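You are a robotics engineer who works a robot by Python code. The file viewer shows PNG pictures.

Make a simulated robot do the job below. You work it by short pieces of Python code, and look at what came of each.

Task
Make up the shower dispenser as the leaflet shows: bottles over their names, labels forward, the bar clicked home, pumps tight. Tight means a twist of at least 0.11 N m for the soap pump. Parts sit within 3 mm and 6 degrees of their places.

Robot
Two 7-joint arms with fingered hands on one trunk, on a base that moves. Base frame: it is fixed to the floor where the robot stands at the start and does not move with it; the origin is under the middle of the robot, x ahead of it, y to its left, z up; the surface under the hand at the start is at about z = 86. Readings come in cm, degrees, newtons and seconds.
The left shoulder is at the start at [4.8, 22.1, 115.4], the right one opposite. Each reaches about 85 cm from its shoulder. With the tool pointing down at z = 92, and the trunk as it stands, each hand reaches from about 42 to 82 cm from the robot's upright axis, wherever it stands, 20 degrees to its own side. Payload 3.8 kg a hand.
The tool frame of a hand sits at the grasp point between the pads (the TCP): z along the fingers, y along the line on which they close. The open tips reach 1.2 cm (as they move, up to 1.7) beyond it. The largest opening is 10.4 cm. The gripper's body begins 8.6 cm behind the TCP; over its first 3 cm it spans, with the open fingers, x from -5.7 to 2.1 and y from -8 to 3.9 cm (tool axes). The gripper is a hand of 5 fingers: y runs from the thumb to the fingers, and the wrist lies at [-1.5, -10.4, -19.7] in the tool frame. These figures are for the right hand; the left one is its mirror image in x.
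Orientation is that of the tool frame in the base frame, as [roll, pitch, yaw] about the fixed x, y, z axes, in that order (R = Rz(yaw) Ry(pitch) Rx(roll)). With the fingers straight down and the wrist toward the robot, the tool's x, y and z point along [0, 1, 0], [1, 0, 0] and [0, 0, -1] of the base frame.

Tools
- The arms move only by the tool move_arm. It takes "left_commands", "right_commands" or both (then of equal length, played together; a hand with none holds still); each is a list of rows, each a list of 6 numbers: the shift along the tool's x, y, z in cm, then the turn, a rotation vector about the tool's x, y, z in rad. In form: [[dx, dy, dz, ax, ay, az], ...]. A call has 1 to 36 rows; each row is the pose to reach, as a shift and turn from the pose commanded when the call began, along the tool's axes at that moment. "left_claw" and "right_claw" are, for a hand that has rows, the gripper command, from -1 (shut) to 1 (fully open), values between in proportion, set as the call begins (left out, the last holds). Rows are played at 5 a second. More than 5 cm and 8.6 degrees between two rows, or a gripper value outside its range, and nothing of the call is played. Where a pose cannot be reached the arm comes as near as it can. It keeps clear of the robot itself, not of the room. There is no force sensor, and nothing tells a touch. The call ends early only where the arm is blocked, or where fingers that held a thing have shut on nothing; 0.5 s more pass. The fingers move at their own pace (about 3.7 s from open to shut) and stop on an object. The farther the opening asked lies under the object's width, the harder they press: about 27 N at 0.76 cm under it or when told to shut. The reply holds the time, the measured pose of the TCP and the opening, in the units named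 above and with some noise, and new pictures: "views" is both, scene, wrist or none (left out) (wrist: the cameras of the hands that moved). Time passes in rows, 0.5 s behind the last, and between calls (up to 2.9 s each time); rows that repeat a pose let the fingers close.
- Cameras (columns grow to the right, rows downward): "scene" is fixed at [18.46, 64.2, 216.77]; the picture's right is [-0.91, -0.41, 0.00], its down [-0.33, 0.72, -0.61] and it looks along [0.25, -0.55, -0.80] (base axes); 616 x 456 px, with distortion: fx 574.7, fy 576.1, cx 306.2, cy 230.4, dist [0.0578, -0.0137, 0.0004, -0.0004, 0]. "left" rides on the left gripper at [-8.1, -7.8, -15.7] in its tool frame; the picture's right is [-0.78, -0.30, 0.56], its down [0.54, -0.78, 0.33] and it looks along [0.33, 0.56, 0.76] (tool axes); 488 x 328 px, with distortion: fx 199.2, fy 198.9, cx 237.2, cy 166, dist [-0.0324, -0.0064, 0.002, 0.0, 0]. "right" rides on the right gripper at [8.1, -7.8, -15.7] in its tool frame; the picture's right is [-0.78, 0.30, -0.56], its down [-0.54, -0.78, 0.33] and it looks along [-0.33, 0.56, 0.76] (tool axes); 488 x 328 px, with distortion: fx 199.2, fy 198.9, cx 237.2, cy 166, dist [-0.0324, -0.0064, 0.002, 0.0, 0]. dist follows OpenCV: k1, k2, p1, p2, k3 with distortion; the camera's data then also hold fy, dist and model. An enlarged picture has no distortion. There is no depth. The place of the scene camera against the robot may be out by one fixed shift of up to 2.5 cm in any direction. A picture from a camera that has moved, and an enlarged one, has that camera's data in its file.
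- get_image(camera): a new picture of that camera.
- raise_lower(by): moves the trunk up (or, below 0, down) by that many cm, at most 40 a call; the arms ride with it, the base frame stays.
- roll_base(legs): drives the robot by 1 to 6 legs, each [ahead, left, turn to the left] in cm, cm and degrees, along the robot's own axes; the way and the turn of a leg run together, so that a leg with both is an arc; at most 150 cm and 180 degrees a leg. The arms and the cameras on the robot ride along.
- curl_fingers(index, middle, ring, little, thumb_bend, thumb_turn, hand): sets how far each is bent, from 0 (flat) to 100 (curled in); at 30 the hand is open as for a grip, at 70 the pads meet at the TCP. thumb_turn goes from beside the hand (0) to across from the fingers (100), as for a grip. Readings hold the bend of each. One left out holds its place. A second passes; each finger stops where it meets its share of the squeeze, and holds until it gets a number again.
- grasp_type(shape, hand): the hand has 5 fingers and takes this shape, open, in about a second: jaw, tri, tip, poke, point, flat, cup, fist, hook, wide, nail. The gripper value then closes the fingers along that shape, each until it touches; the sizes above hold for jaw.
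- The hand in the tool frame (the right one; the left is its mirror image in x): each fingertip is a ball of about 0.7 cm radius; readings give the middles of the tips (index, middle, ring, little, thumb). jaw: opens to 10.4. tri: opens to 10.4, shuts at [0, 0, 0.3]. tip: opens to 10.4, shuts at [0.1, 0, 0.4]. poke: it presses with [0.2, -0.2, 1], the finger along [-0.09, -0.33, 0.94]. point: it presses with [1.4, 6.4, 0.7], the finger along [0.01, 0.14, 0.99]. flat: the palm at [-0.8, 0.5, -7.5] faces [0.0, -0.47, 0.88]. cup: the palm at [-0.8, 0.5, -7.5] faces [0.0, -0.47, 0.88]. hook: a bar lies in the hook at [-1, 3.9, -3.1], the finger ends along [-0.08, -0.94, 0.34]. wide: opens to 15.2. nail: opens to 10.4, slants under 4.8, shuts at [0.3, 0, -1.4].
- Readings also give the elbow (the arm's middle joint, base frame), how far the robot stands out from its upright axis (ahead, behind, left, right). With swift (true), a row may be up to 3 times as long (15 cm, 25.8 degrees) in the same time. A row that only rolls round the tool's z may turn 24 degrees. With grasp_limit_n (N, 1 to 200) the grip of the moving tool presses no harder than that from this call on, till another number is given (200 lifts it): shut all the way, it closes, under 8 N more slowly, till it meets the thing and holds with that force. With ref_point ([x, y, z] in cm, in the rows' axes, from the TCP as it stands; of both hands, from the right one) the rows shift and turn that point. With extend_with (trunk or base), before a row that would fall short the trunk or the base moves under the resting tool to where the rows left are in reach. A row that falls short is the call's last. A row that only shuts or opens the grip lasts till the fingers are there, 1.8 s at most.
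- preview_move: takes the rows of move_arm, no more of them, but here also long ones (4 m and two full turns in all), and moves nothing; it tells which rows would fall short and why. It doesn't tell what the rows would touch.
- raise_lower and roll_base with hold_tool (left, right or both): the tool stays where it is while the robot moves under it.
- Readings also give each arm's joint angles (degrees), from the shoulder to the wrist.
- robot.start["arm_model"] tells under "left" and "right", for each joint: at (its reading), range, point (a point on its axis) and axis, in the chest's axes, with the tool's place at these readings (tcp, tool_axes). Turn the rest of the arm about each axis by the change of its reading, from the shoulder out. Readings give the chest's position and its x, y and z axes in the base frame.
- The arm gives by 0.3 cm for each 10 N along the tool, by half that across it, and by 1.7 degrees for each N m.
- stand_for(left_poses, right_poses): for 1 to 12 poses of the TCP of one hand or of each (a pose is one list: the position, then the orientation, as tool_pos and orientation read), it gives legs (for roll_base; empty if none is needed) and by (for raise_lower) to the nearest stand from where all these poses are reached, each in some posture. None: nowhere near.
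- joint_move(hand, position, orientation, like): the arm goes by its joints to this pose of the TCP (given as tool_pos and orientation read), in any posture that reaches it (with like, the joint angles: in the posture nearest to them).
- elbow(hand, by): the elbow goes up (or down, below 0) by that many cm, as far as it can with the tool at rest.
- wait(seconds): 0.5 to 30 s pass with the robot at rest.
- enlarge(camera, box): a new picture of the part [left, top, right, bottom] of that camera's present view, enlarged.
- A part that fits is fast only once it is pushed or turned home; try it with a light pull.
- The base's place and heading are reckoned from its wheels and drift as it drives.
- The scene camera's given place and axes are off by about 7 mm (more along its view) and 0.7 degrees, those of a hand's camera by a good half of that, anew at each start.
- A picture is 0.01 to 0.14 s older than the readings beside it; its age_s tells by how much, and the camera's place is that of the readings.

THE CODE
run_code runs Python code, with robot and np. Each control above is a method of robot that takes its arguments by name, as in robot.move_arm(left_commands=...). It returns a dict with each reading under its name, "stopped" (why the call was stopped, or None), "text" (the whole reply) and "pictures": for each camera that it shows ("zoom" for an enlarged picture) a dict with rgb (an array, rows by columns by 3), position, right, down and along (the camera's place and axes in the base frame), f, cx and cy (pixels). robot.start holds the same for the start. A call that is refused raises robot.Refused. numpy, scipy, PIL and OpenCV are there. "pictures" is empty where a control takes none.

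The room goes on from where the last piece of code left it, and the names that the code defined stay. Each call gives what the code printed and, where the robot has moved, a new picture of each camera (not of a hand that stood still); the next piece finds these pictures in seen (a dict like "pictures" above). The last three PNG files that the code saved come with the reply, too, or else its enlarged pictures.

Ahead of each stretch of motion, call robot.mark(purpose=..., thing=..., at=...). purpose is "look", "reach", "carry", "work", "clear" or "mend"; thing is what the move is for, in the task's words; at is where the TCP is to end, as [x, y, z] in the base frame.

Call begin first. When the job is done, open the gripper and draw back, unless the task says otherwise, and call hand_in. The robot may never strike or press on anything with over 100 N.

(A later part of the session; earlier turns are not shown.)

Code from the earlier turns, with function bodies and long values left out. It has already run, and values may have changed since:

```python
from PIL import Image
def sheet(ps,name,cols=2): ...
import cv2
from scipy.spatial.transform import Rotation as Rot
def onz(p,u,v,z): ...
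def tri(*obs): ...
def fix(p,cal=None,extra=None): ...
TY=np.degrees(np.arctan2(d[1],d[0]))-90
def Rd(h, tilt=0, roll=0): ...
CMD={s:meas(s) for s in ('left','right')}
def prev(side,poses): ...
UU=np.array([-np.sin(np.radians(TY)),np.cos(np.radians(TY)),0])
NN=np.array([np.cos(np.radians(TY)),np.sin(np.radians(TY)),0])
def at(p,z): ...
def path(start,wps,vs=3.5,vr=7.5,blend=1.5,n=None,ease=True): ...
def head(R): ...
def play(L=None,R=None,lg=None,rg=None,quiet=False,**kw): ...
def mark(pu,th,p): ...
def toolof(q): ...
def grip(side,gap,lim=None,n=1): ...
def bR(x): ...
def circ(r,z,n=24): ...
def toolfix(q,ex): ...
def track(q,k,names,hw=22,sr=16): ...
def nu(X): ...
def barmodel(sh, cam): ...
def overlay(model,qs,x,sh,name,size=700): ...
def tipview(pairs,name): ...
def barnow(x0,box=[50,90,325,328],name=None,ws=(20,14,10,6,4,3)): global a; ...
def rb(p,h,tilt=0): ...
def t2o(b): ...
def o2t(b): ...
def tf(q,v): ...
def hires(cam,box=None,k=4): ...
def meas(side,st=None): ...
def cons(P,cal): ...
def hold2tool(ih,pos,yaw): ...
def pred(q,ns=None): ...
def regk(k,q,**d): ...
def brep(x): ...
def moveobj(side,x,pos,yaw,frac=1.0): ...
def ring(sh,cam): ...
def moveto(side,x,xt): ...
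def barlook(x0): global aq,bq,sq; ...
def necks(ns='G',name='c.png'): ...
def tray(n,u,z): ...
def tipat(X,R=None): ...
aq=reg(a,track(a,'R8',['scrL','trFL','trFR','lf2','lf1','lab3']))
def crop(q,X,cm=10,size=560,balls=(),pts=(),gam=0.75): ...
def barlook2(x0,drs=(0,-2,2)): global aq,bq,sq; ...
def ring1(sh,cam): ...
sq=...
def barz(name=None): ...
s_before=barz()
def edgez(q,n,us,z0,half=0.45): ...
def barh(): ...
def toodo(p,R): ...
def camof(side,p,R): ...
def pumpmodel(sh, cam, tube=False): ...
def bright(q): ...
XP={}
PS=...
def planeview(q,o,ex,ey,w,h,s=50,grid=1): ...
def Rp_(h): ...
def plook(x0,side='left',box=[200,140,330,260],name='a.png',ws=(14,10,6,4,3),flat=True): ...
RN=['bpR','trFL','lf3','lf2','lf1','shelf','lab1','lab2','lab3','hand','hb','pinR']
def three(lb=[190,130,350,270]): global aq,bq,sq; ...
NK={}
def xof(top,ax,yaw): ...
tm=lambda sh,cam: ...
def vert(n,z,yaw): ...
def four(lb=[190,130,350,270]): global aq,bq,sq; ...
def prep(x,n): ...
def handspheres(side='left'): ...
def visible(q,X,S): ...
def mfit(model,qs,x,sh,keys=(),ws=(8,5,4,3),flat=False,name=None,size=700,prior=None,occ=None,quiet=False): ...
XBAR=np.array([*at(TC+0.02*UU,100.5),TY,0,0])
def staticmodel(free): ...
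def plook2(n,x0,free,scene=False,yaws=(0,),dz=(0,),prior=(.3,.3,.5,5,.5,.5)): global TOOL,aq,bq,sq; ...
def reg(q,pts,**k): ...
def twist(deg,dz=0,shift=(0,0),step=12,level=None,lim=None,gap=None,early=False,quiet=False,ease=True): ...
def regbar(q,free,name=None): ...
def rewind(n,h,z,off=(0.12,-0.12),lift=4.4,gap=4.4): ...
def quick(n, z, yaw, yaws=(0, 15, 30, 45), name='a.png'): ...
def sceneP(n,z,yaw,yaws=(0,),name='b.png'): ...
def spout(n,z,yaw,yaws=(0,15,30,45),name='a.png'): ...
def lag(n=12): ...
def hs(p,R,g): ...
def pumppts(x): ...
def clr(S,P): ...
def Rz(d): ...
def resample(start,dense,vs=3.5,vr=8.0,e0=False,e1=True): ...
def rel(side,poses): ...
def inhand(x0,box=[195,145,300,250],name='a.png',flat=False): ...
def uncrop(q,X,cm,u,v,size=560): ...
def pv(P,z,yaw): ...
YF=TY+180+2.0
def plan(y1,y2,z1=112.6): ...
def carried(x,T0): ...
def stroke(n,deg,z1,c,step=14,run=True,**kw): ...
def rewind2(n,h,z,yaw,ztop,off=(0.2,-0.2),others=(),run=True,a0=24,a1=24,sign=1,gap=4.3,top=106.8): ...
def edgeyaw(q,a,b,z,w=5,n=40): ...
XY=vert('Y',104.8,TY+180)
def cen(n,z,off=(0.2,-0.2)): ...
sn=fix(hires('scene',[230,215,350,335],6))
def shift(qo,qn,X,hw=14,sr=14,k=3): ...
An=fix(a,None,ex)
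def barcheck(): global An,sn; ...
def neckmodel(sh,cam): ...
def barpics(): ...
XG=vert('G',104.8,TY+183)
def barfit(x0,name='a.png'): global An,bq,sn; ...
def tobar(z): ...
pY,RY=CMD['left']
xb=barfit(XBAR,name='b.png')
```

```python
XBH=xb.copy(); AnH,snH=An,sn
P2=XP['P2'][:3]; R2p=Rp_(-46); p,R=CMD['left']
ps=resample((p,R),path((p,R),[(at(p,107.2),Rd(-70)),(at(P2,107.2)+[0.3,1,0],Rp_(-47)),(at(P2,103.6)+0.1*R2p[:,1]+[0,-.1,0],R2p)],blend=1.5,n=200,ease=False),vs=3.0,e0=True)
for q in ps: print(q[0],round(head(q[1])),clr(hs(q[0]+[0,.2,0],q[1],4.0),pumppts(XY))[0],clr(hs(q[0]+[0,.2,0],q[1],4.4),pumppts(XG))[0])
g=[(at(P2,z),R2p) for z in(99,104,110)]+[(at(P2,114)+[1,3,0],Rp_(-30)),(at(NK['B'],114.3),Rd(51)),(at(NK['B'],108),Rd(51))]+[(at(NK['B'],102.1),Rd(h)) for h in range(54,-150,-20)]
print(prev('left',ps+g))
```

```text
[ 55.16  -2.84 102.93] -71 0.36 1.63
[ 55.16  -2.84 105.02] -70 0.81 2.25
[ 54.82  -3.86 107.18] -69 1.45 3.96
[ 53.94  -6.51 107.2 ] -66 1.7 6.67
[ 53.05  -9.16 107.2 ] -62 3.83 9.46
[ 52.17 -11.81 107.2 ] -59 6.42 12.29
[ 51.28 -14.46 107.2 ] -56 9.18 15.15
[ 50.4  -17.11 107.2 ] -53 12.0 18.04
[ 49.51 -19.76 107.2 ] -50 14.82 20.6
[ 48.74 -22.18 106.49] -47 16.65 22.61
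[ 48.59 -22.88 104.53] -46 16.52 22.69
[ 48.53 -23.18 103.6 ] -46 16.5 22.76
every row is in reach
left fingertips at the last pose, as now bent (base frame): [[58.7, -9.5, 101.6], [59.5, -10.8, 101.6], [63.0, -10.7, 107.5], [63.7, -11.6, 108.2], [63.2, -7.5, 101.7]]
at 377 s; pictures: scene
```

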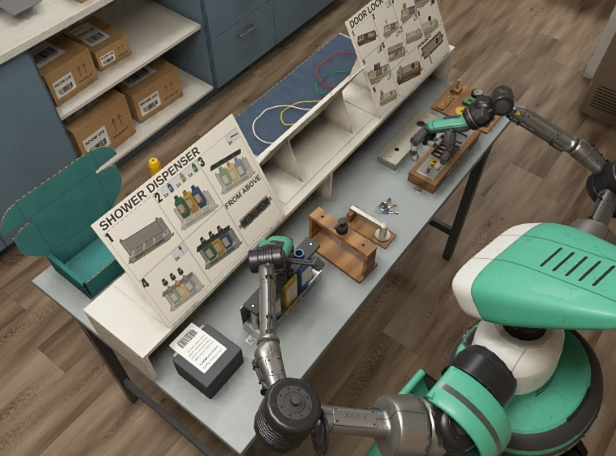

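```python
mark('reach','third soap pump in the rack',at(P2,98.95))
play(L=ps,lg=4.2)
b,x=plook(XP['P2']); print(x, x[:3]-P2)
pt,Rt=toolof(b); loc=Rt.T@(x[:3]-pt); pc=CMD['left'][0]+CMD['left'][1]@loc; print(loc,pc)
barcheck()
S=bright(fix(hires('scene',[230,225,345,350],6))); Image.fromarray(S['rgb']).resize((1150,1250),Image.LANCZOS).save('b.png')
q=bright(fix(b)); Image.fromarray(crop(q,P2-[0,0,1],14,size=700,pts=pumpmodel(PS,bR(x).T@(q['position']-x[:3]))[0]@bR(x).T+x[:3],gam=1)).save('a.png')
```

```text
left pos [ 48.45 -23.17 103.6 ] cmd [ 48.53 -23.18 103.6 ] ori [-178.9, 0.0, 41.0] rot err [-0.07 -0.07 -0.03] gap 4.22 
  bend [54.0, 54.0, 95.0, 96.0, 54.0, 100.0] tips [[-0.86, 2.82, 0.43], [0.79, 2.83, 0.4], [2.52, -0.71, -5.56], [3.52, -0.81, -6.25], [0.03, -2.98, 0.23]] 
  q [131.1, 11.1, -117.1, 86.8, 98.3, -47.6, 48.1] elbow [43.72, 17.16, 130.47]
t 379.7 stopped None base [6.81, 4.43, -20.8] chest [7.42, 3.89, 115.81]
fit [ 48.45 -23.07 101.84  73.54  -0.     0.  ] {} med 0.46 inliers 83 of 102
[ 48.45 -23.07 101.84  73.54  -0.     0.  ] [-0.01 -0.06  0.03]
[ 0.05 -0.04  1.81] [ 48.51 -23.1  101.79]
barR [-14.  -7.] [-1.    0.17] 0.57 0.99 n,u,z [-0.24  0.35  0.51] [3.13]
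barL [5.   6.67] [1.   0.17] 0.71 0.8 n,u,z [ 0.03 -0.11 -0.27] [4.24]
Glab [ 0.   -0.67] 0.99 n,z [0.02 0.03] | Ylab [-2.    1.33] 0.98 n,z [-0.13 -0.  ] | Blab [0.33 0.  ] 0.99 n,z [ 0.02 -0.01] |
at 380 s; pictures: scene, left, b.png, a.png
```

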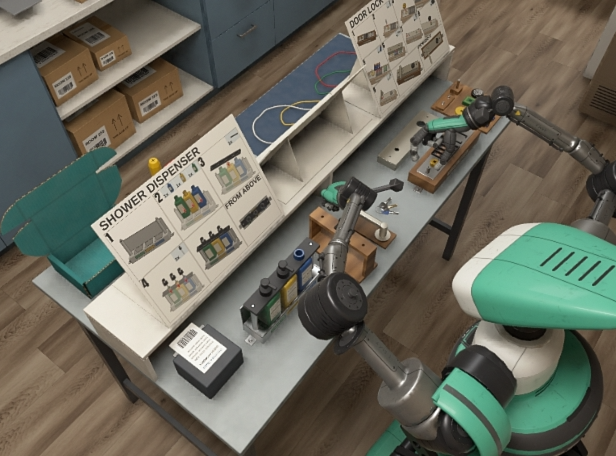

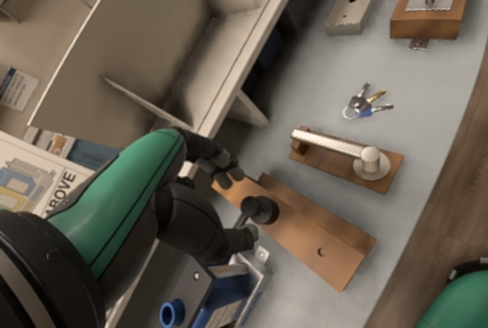

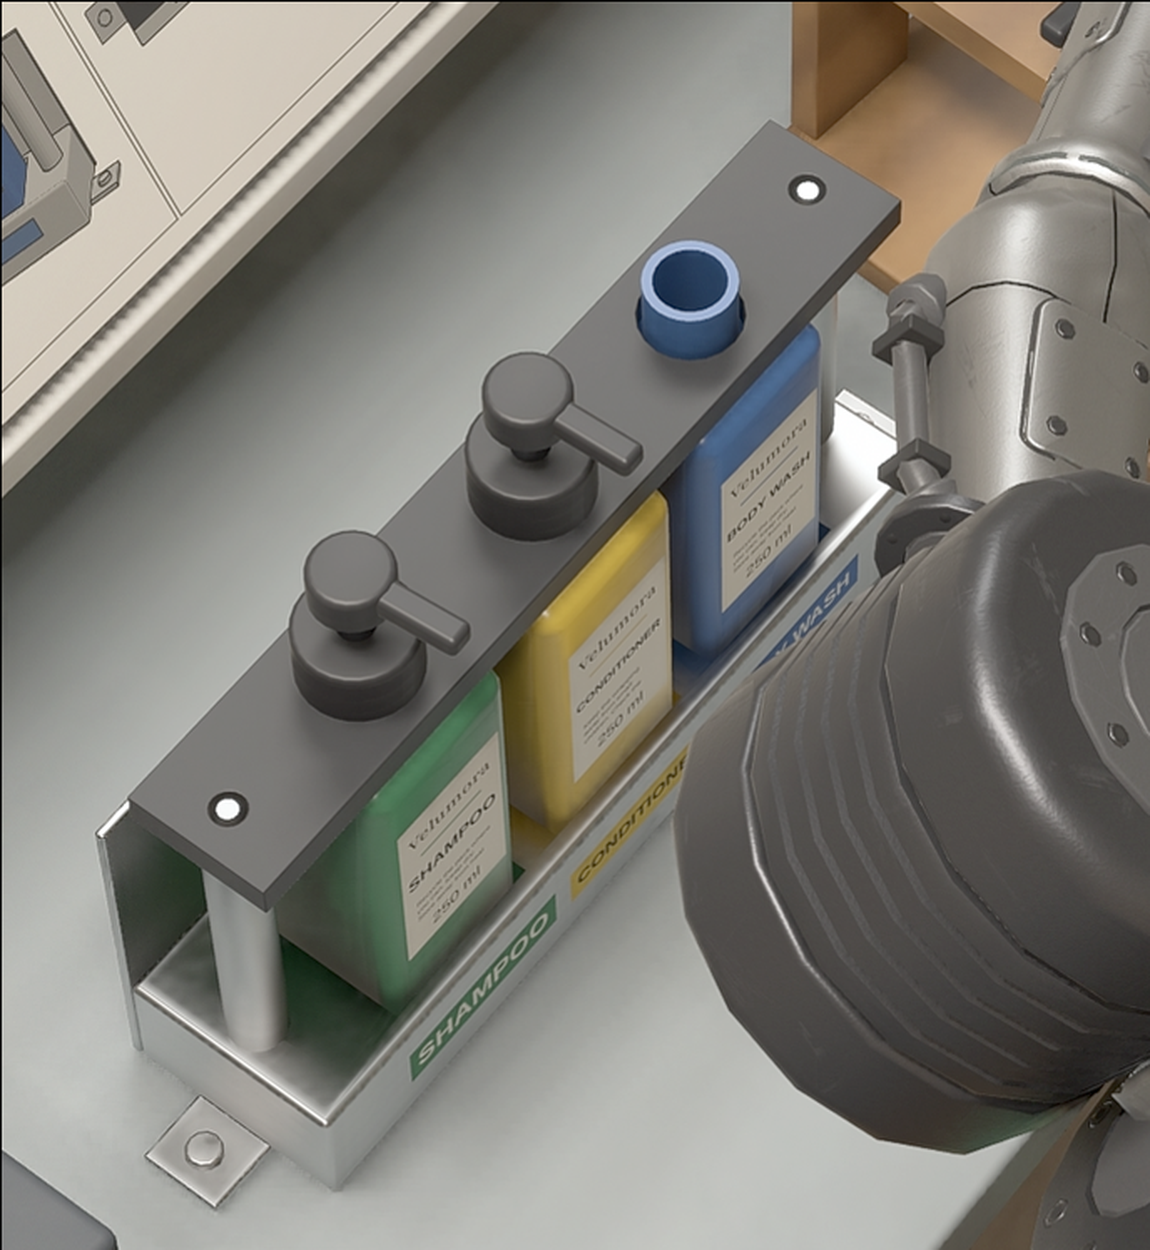

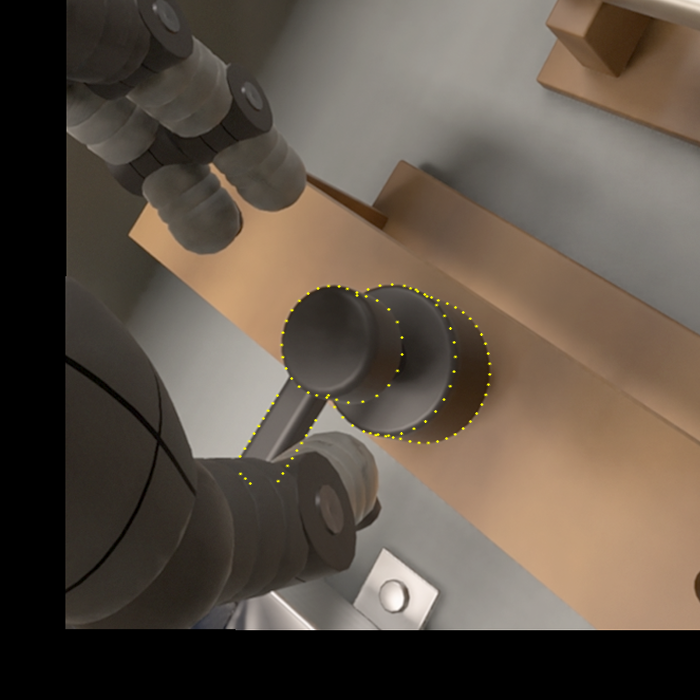

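```python
SH_=sn; xg=sceneP('G',104.8,TY+183,name=None); xy=sceneP('Y',104.8,TY+181,name=None)
def ringm(sh,cam):
    c=circ(1,0,28); t=np.stack([-c[:,1],c[:,0],c[:,2]],1); return np.vstack([c*.95,c*1.23]),np.vstack([t,t])
for q in(s_before,sn):
    xn,_=mfit(ringm,[bright(q)],vert('B',101.96,0),{},ws=(4,3),prior=np.array([1,1,.001,1,.01,.01]),quiet=True); print('blue neck',nu(xn[:3]-at(NK['B'],0)))
tgt=at(pc,pc[2]-2.9)+0.05*R2p[:,1]-0.06*R2p[:,0]
p0=CMD['left'][0]
play(L=[(at(p0+(tgt-p0)*k,p0[2]+(tgt[2]-p0[2])*s),R2p) for k,s in((.5,.15),(1,.45),(1,.75),(1,.93),(1,1))],lg=3.8,quiet=True)
grip('left',0,10)
x=inhand(x)
a=hires('right',[0,0,250,250],4); ex=reg(a,track(a,'R9',RN))['ex']
A=bright(fix(hires('right',[120,100,220,195],6),None,ex)); S=bright(fix(hires('scene',[290,180,390,280],6))); L=bright(fix(hires('left',[200,160,320,250],6)))
sheet([crop(q,P2-[0,0,6],18,pts=tm(PS,bR(XP['P2']).T@(q['position']-P2))[0]@bR(XP['P2']).T+P2,gam=1) for q in (A,S,L)],'b.png',3)
```

```text
scene [(86, 172)] top [ -0.    -0.   104.97] collar bottom [ -0.    -0.   100.69] spout 171.7 (from forward 3.5) tilt [-0.  0.]
scene [(91, 171)] top [ -0.11  -0.02 104.78] collar bottom [ -0.11  -0.02 100.49] spout 170.6 (from forward 2.3) tilt [-0. -0.]
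blue neck [  0.03  -0.08 101.96]
blue neck [  0.03  -0.08 101.96]
left pos [ 48.5  -22.99  98.8 ] cmd [ 48.5  -23.17  98.89] ori [-178.9, 0.0, 41.0] rot err [-0.07 -0.07 -0.03] gap 2.34 
  bend [61.0, 61.0, 98.0, 100.0, 61.0, 100.0] tips [[-0.85, 1.8, 0.44], [0.92, 1.75, 0.4], [2.47, -0.7, -6.04], [3.57, -0.81, -6.62], [-0.11, -2.15, 0.34]] 
  q [125.3, 11.6, -117.2, 88.6, 89.3, -45.9, 53.5] elbow [44.91, 16.69, 127.96]
t 382.6 stopped None base [6.81, 4.43, -20.8] chest [7.43, 3.89, 115.87]
fit [ 48.46 -22.88 101.94  48.17   2.11   2.44] {} med 0.51 inliers 37 of 56
in hand [ 0.04 -0.13 -3.11]
at 383 s; pictures: scene, left, b.png
```

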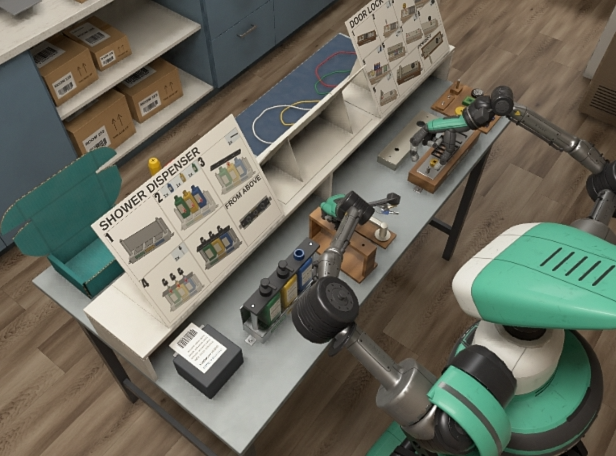

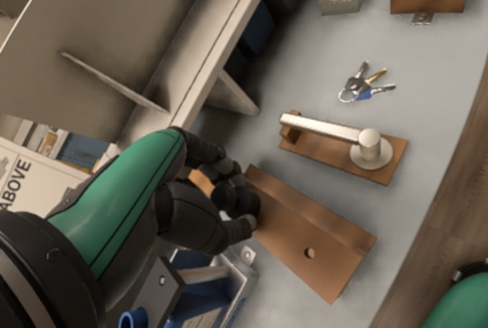

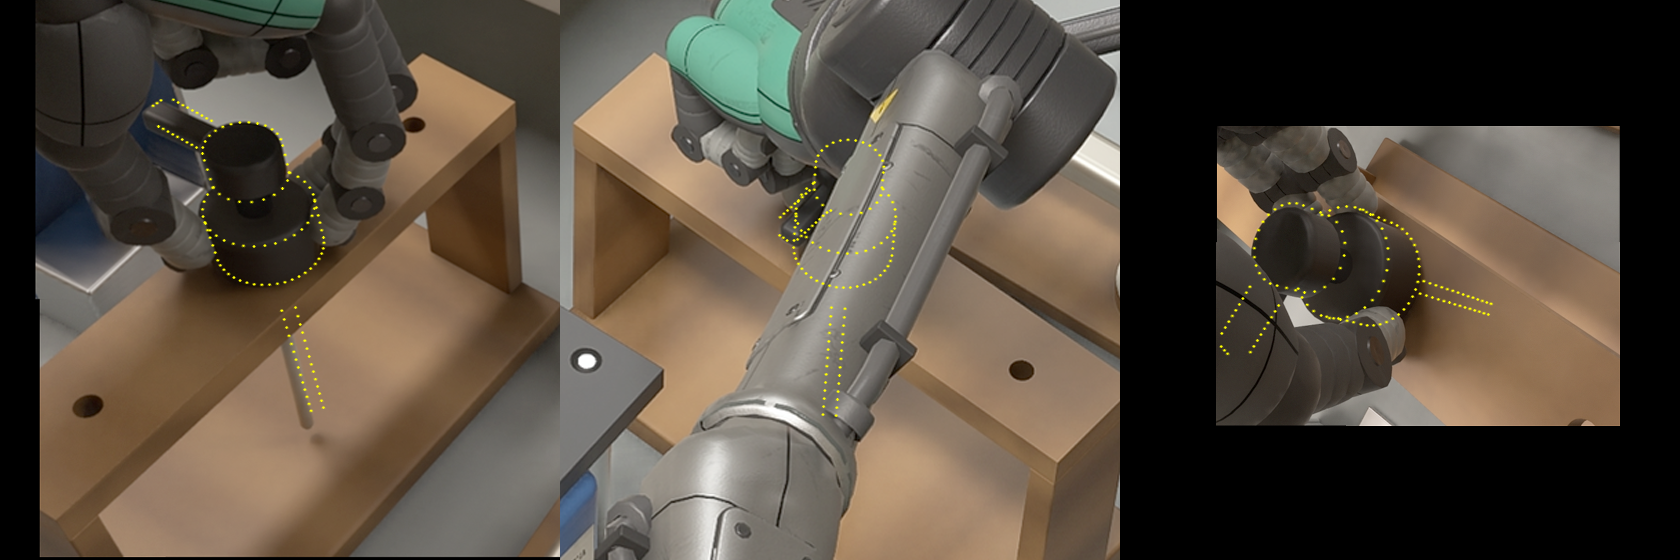

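```python
o=uncrop(A,P2-[0,0,6],18,307,423); Te=onz(*o,88.25); print(Te-P2)
top=P2+[0.05,0.08,0.03]; ax=(top-Te)/np.linalg.norm(top-Te)
x1,_=mfit(tm,[A],xof(top,ax,78),PS,ws=(8,6,4,3),prior=np.array([.1,.1,.03,3,.3,.3]),occ=handspheres()); print(ax,bR(x1)[:,2])
Image.fromarray(crop(A,P2-[0,0,6],18,size=800,pts=tm(PS,bR(x1).T@(A['position']-x1[:3]))[0]@bR(x1).T+x1[:3],gam=1)).save('a.png')
xp=x1; y0=x1[3]; NB=at(NK['B'],0)
wps=[pv(P2,103.0,y0),pv(P2,113.0,y0+30),pv(P2+[1.5,4,0],117.3,y0+55),pv(NB,117.2,YF)]
ps=[ (CMD['left'][0]*0.6+0.4*wps[0][0], CMD['left'][1]@Rot.from_rotvec(0.5*Rot.from_matrix(CMD['left'][1].T@wps[0][1]).as_rotvec()).as_matrix()), wps[0]]
dense=[]
for q in path((at(P2,103.0),Rz(y0)),[(at(P2,113.0),Rz(y0+30)),(at(P2+[1.5,4,0],117.3),Rz(y0+52)),(at(NB,117.2),Rz(YF))],blend=1.5,n=200,ease=False):
    dense.append(pv(q[0],q[0][2],np.degrees(np.arctan2(q[1][1,0],q[1][0,0]))))
ps+=resample(ps[-1],dense,vs=2.8)
for q in ps: print(q[0],round(head(q[1]),1))
print(prev('left',ps))
```

```text
[ -0.64   0.09 -13.56]
fit [ 48.48 -22.95 101.83  78.28   0.69   3.03] {} med 0.41 inliers 92 of 110
[ 0.05 -0.    1.  ] [0.05 0.   1.  ]
[ 48.56 -23.2   99.36] -46.0
[ 48.65 -23.23 100.06] -46.0
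[ 48.68 -23.2  102.6 ] -38.4
[ 48.7  -23.17 105.13] -30.8
[ 48.72 -23.14 107.66] -23.2
[ 48.79 -22.95 110.08] -15.6
[ 49.29 -21.62 111.63] -8.0
[ 49.81 -20.2  113.11] -0.4
[ 50.38 -18.67 114.32] 7.2
[ 51.13 -16.7  114.34] 14.8
[ 51.88 -14.71 114.32] 22.4
[ 52.63 -12.72 114.3 ] 30.0
[ 53.38 -10.73 114.28] 37.6
[ 53.94  -9.25 114.27] 43.3
[ 54.19  -8.55 114.26] 46.0
every row is in reach
left fingertips at the last pose, as now bent (base frame): [[63.2, -8.1, 113.8], [62.1, -6.8, 113.8], [59.3, -7.6, 120.3], [58.4, -6.9, 120.9], [59.9, -10.2, 113.8]]
at 383 s; pictures: scene, a.png
```

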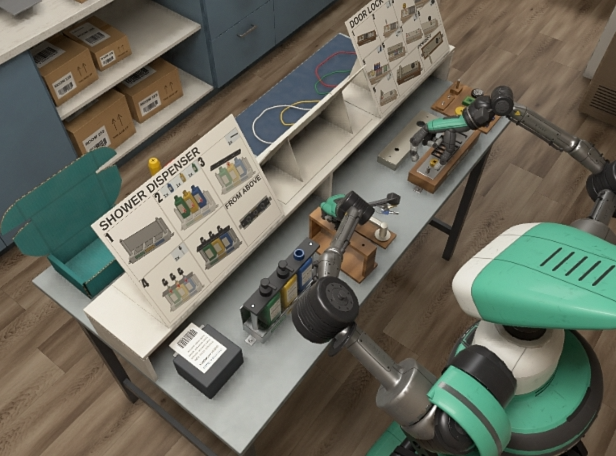

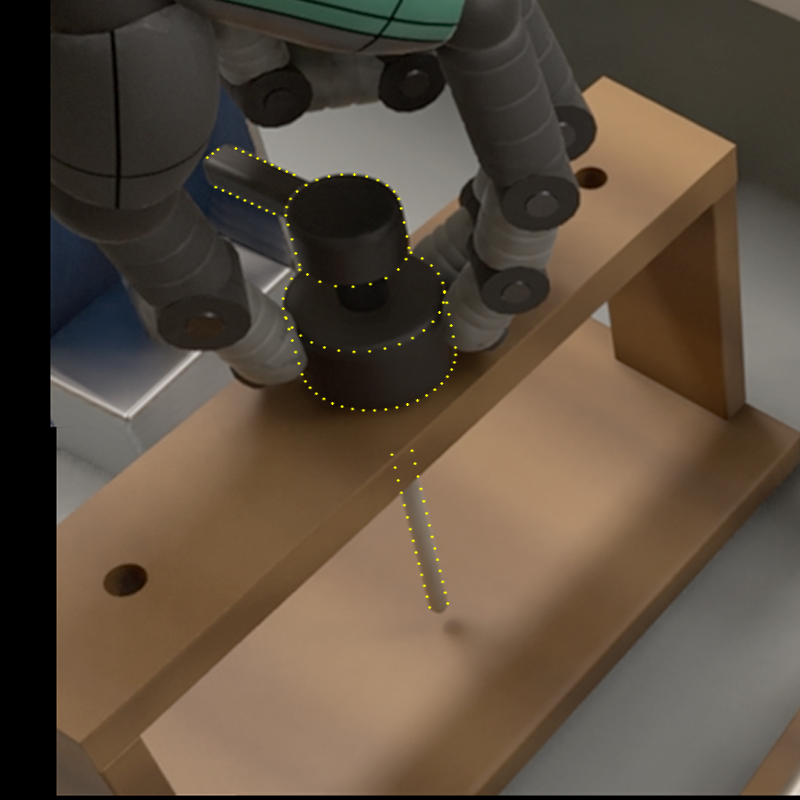

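```python
mark('carry','third soap pump, to the body wash bottle',at(NK['B'],102.3))
T0=CMD['left']; play(L=ps); xp=carried(xp,T0)
a=hires('right',[0,0,250,250],4); ex=reg(a,track(a,'R9',RN))['ex']
b=hires('left',[170,80,420,328],4); bq=regbar(b,'B'); TOOL=toolfix(b,bq['ex']); print('tool',nu(TOOL[0]-NB),'cmd',nu(CMD['left'][0]-NB),head(TOOL[1]))
A=bright(fix(hires('right',[10,0,160,140],6),None,ex)); S=bright(fix(hires('scene',[250,180,350,300],6))); L=bright(fix(hires('left',[190,130,350,270],5),None,bq['ex']))
C=xp[:3]-[0,0,13.5]
sheet([crop(q,xp[:3]-[0,0,7],20,pts=tm(PS,bR(xp).T@(q['position']-xp[:3]))[0]@bR(xp).T+xp[:3],gam=1) for q in (A,S,L)]+[crop(q,C,6,gam=1) for q in (A,S,L)],'b.png',3)
```

```text
left pos [ 54.16  -8.32 114.16] cmd [ 54.19  -8.55 114.26] ori [179.2, -2.1, 133.1] rot err [-0.21 -0.05  0.07] gap 2.41 
  bend [62.0, 61.0, 100.0, 100.0, 60.0, 100.0] tips [[-0.97, 1.76, 0.25], [0.92, 1.75, 0.4], [2.47, -0.45, -6.5], [3.76, -0.58, -7.03], [-0.1, -1.94, 0.31]] 
  q [140.5, 4.1, -122.4, 68.4, 105.3, -101.9, 110.1] elbow [39.86, 14.99, 134.0]
t 386.2 stopped None base [6.81, 4.43, -20.8] chest [7.43, 3.88, 115.87]
regbar [-0.08  0.31  0.5 ] [ 0.01 -0.    0.02] med 0.71 142
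tool [ -0.17   0.84 113.74] cmd [  0.17   0.23 114.26] 46.007530768070175
at 386 s; pictures: scene, left, b.png
```

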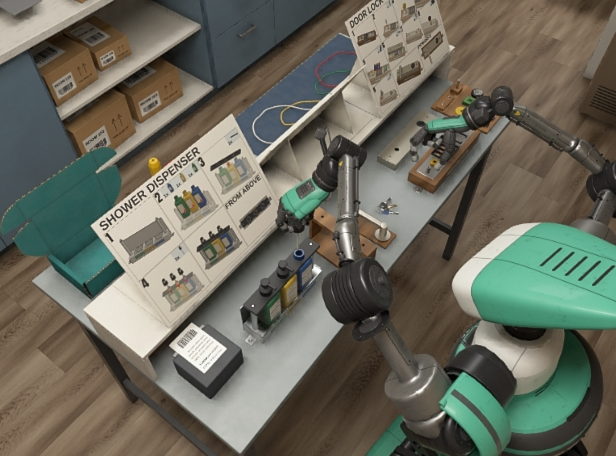

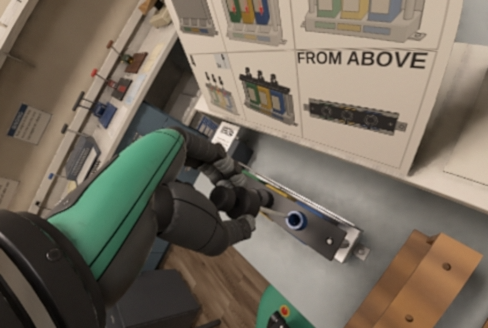

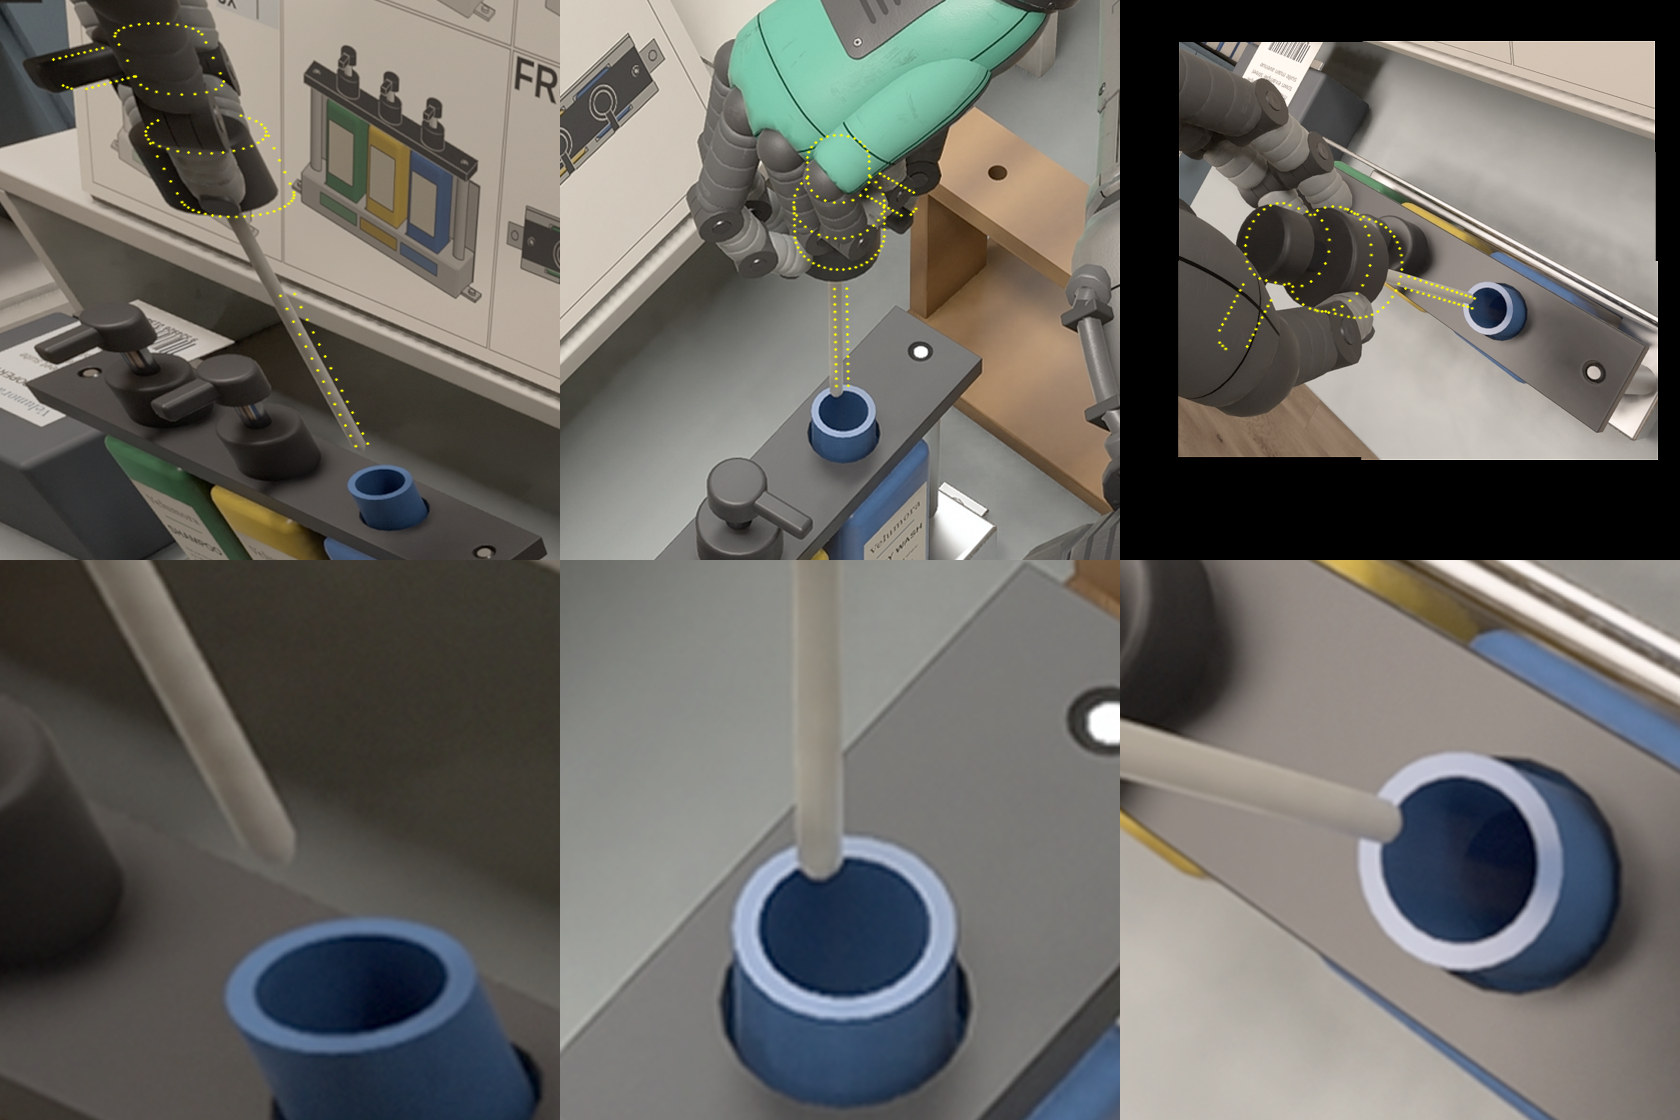

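```python
oT=[uncrop(A,C,6,267,838-560),uncrop(S,C,6,820-560,858-560),uncrop(L,C,6,1381-1120,820-560)]
oN=[uncrop(A,C,6,351,984-560),uncrop(S,C,6,844-560,927-560),uncrop(L,C,6,1460-1120,860-560)]
Te,e=tri(*oT); Nc,e2=tri(*oN); print('tube',nu(Te-NB),e,'neck',nu(Nc-NB),e2)
top=xp[:3]-0.3*NN+0.5*UU-[0,0,.2]; ax=(top-Te)/np.linalg.norm(top-Te)
x1,_=mfit(tm,[A,L,S],xof(top,ax,170),PS,ws=(14,10,6,4,3),prior=np.array([.2,.2,.2,3,.5,.5]),occ=handspheres()); prep(x1,'B'); print('end',nu(x1[:3]-13.6*bR(x1)[:,2]-NB))
sheet([crop(q,xp[:3]-[0,0,7],18,pts=tm(PS,bR(x1).T@(q['position']-x1[:3]))[0]@bR(x1).T+x1[:3],gam=1) for q in (A,S,L)],'b.png',3)
```

```text
tube [  0.05   0.29 103.61] [0.03, 0.02, 0.03] neck [ -0.01  -0.03 101.99] [0.04, 0.03, 0.03]
fit [ 53.82  -8.16 117.13 169.01   1.54   0.99] {} med 0.61 inliers 142 of 216
top [ -0.28   0.54 117.13] collar bottom [ -0.16   0.46 112.85] spout 169.0 (from forward 0.8) tilt [1.54 0.99]
end [  0.09   0.31 103.54]
at 386 s; pictures: b.png
```

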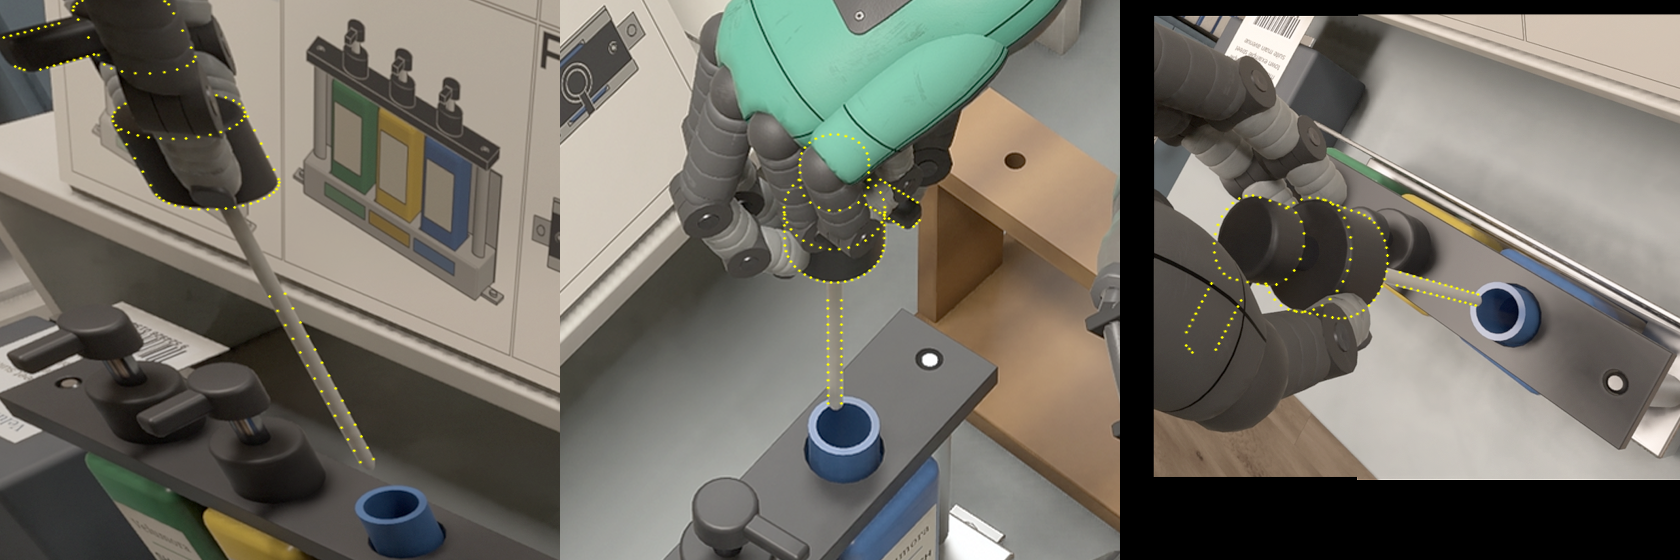

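```python
xp=x1; NB=at(NK['B'],0)-0.03*UU
ps=[pv(NB,z,169.5) for z in(116.6,115.2,113.2,111.0,109.0,107.5,106.85)]
print(clr(hs(ps[-1][0]-[0,0,2],ps[-1][1],2.5),pumppts(XY)), prev('left',ps).split('\n')[0])
T0=CMD['left']; play(L=ps); xp=carried(xp,T0)
XBAR0=XBAR.copy(); XBAR=np.array([55.30,-2.53,100.44,-11.58,0,0])
def plook2(n,x0,free,scene=False,yaws=(0,),dz=(0,),prior=(.3,.3,.5,5,.5,.5)):
    global aq,bq,sq,TOOL
    a=hires('right',[0,0,250,250],4); ex=reg(a,track(a,'R9',RN))['ex']; aq=bright(fix(hires('right',[60,60,165,140],6),None,ex))
    b=hires('left',[170,80,420,328],4); bq=regbar(b,free); TOOL=toolfix(b,bq['ex']); sq=bright(fix(hires('scene',[250,205,350,300],6)))
    occ=handspheres(); out=[]
    for y in yaws:
        for z in dz: out.append(mfit(pumpmodel,[aq,bq]+([sq] if scene else []),np.array(x0)+[0,0,z,y,0,0],PS,ws=(14,10,6,4,3),prior=np.array(prior),occ=occ,quiet=True))
    out.sort(key=lambda o:-o[1]['inl']); x=out[0][0]; print([(o[1]['inl'],round(o[0][2],2),round(o[0][3])) for o in out][:6]); prep(x,n)
    print('tool',nu(TOOL[0]-at(NK[n],0)),'head %.1f'%head(TOOL[1]),'cmd',nu(CMD['left'][0]-at(NK[n],0)))
    pts=lambda q:(lambda X:X[visible(q,X,occ)])(pumpmodel(PS,bR(x).T@(q['position']-x[:3]))[0]@bR(x).T+x[:3])
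    sheet([crop(q,at(NK[n],103.5),11,pts=pts(q),gam=1) for q in(aq,bq,sq)],'a.png',3); return x
x=plook2('B',xp,'',yaws=(0,-6,6),scene=True)
```

```text
(np.float64(1.55), 28) every row is in reach
left pos [ 54.04  -9.02 103.99] cmd [ 54.29  -9.1  103.96] ori [179.1, -4.2, 133.6] rot err [0.05 0.07 0.06] gap 2.47 
  bend [62.0, 62.0, 100.0, 100.0, 60.0, 100.0] tips [[-0.76, 1.83, 0.32], [0.92, 1.77, 0.22], [2.47, -0.45, -6.5], [3.76, -0.58, -7.03], [-0.1, -2.09, 0.32]] 
  q [130.0, 4.3, -122.2, 73.0, 99.4, -98.1, 118.5] elbow [43.0, 14.02, 129.76]
t 388.0 stopped None base [6.81, 4.43, -20.8] chest [7.48, 3.82, 115.91]
regbar [-0.08  0.2   0.57] [-0. -0. -0.] med 0.04 51
[(91, np.float64(107.04), 174), (90, np.float64(107.04), 174), (87, np.float64(107.04), 174)]
top [  0.1   -0.05 107.04] collar bottom [ -0.03  -0.07 102.76] spout 174.2 (from forward 6.0) tilt [-1.7   0.13]
tool [  0.02   0.45 103.62] head 46.5 cmd [  0.37  -0.28 103.96]
at 388 s; pictures: scene, left, a.png
```

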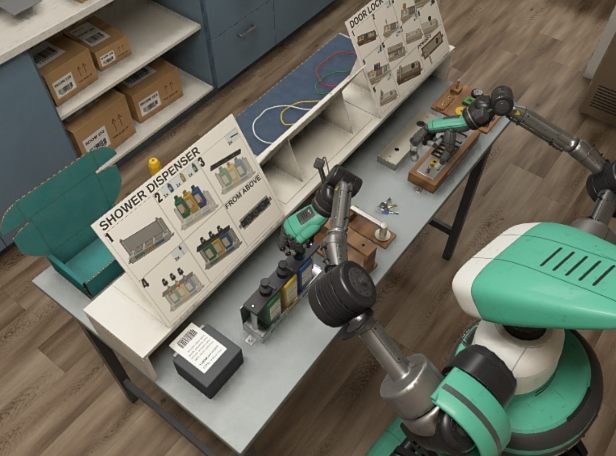

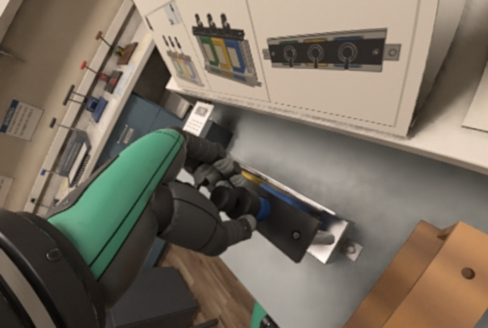

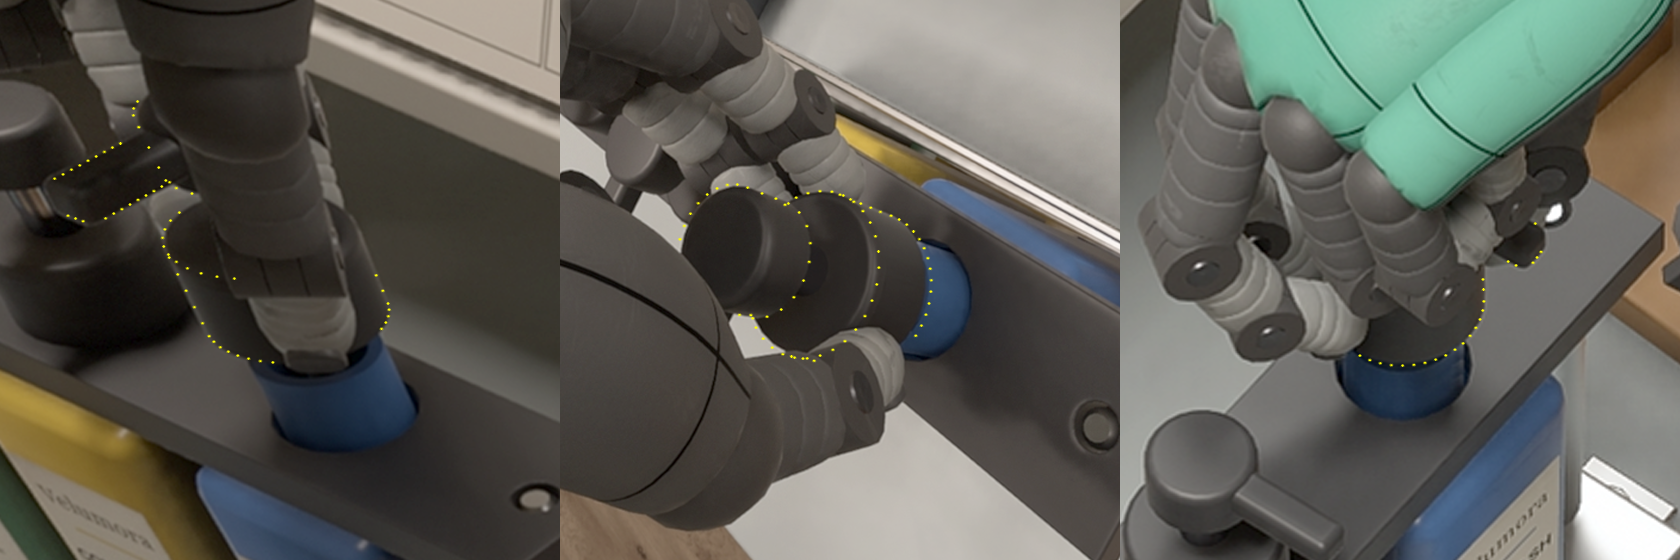

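```python
def fitAS(n,x0,yaws=(0,),dz=(0,),prior=(.3,.3,.5,5,.1,.1),new=True):
    global aq,sq
    if new:
        a=hires('right',[0,0,250,250],4); ex=reg(a,track(a,'R9',RN))['ex']; aq=bright(fix(hires('right',[60,60,165,140],6),None,ex)); sq=bright(fix(hires('scene',[250,205,350,300],6)))
    occ=handspheres(); out=[]
    for y in yaws:
        for z in dz: out.append(mfit(pumpmodel,[aq,sq],np.array(x0)+[0,0,z,y,0,0],PS,ws=(10,6,4,3),prior=np.array(prior),occ=occ,quiet=True))
    out.sort(key=lambda o:-o[1]['inl']); x=out[0][0]; print([(o[1]['inl'],round(float(o[0][2]),2),round(o[0][3])) for o in out][:6]); prep(x,n)
    pts=lambda q:np.vstack([(lambda X:X[visible(q,X,occ)])(pumpmodel(PS,bR(x).T@(q['position']-x[:3]))[0]@bR(x).T+x[:3])]+([neckmodel({},q['position']-at(NB,101.96))[0]+at(NB,101.96)] if x[2]>106 else []))
    sheet([crop(q,at(NK[n],103.8),10,size=750,pts=pts(q),gam=.8) for q in(aq,sq)],'a.png',2); return x
x=fitAS('B',xp,yaws=(0,-6,6),dz=(0,.2),new=False)
```

```text
[(63, 107.04, 173), (63, 107.04, 173), (62, 107.03, 173), (61, 107.04, 173), (61, 107.04, 173), (60, 107.04, 173)]
top [  0.11  -0.1  107.04] collar bottom [ -0.03  -0.11 102.75] spout 172.8 (from forward 4.6) tilt [-1.81 -0.05]
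at 388 s; pictures: a.png
```

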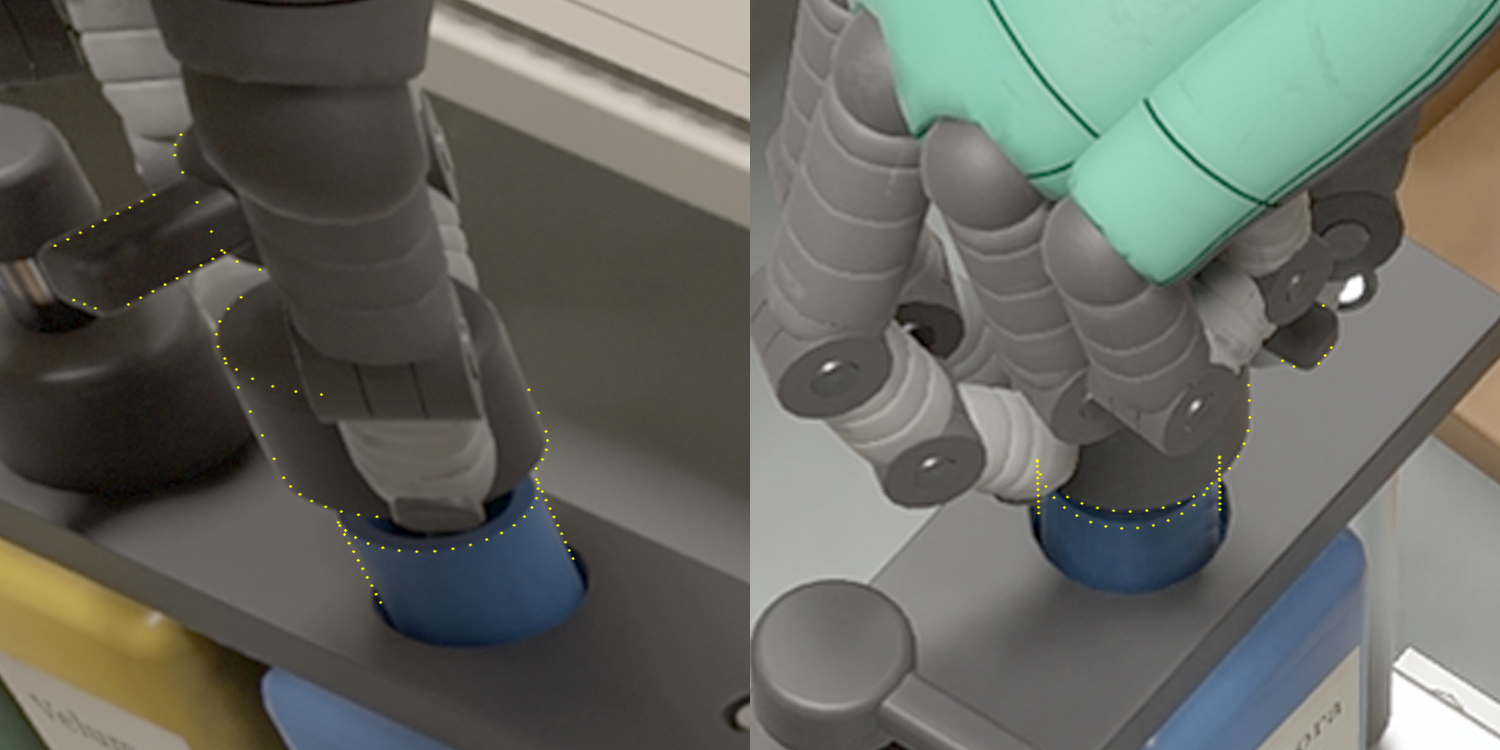

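```python
Ln=bright(fix(hires('left',[190,130,350,270],5)))
im=[q['rgb'][130:480,60:480] for q in (L,Ln)]
g=[cv2.cvtColor(i,cv2.COLOR_RGB2GRAY) for i in im]; mix=np.dstack([g[0],g[1],g[1]])
Image.fromarray(np.hstack([cv2.resize((255*(i/255.)**.7).astype(np.uint8),None,fx=1.4,fy=1.4,interpolation=cv2.INTER_CUBIC) for i in im+[mix]])).save('a.png')
```

```text
at 388 s; pictures: a.png
```

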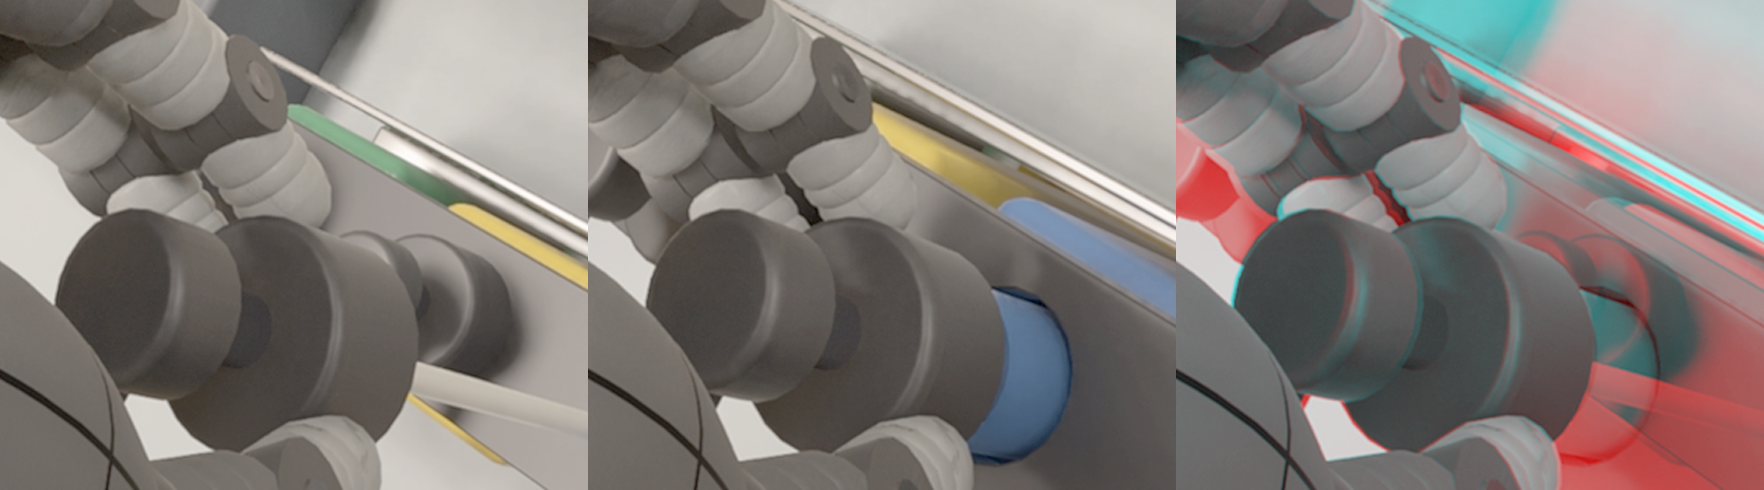

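```python
xp=np.array([*(x[:3]+0.02*UU),172.5,-1.6,0])
ps=[pv(NB,z,169.6) for z in(106.8,106.5,106.15,105.75,105.4,105.18)]
T0=CMD['left']; play(L=ps); xp=carried(xp,T0)
x=fitAS('B',xp+[0,0,.2,0,0,0],yaws=(0,-5,5),dz=(0,.85),prior=(.3,.3,.5,5,.3,.3))
```

```text
left pos [ 54.23  -9.01 102.37] cmd [ 54.26  -9.05 102.12] ori [178.3, -2.5, 131.0] rot err [-0.34 -0.11  0.31] gap 2.52 
  bend [62.0, 62.0, 100.0, 100.0, 60.0, 100.0] tips [[-0.76, 1.83, 0.32], [0.92, 1.77, 0.22], [2.47, -0.45, -6.5], [3.76, -0.58, -7.03], [0.05, -2.13, 0.37]] 
  q [127.6, 7.1, -120.1, 77.6, 93.7, -96.6, 120.7] elbow [43.67, 15.12, 128.95]
t 389.5 stopped None base [6.81, 4.43, -20.8] chest [7.41, 3.95, 115.9]
[(65, 105.38, 167), (64, 105.38, 167), (62, 105.38, 168), (30, 106.13, 171), (28, 106.12, 158), (26, 106.13, 158)]
top [  0.    -0.06 105.38] collar bottom [  0.01  -0.07 101.1 ] spout 167.4 (from forward -0.8) tilt [0.13 0.1 ]
at 389 s; pictures: scene, left, a.png
```

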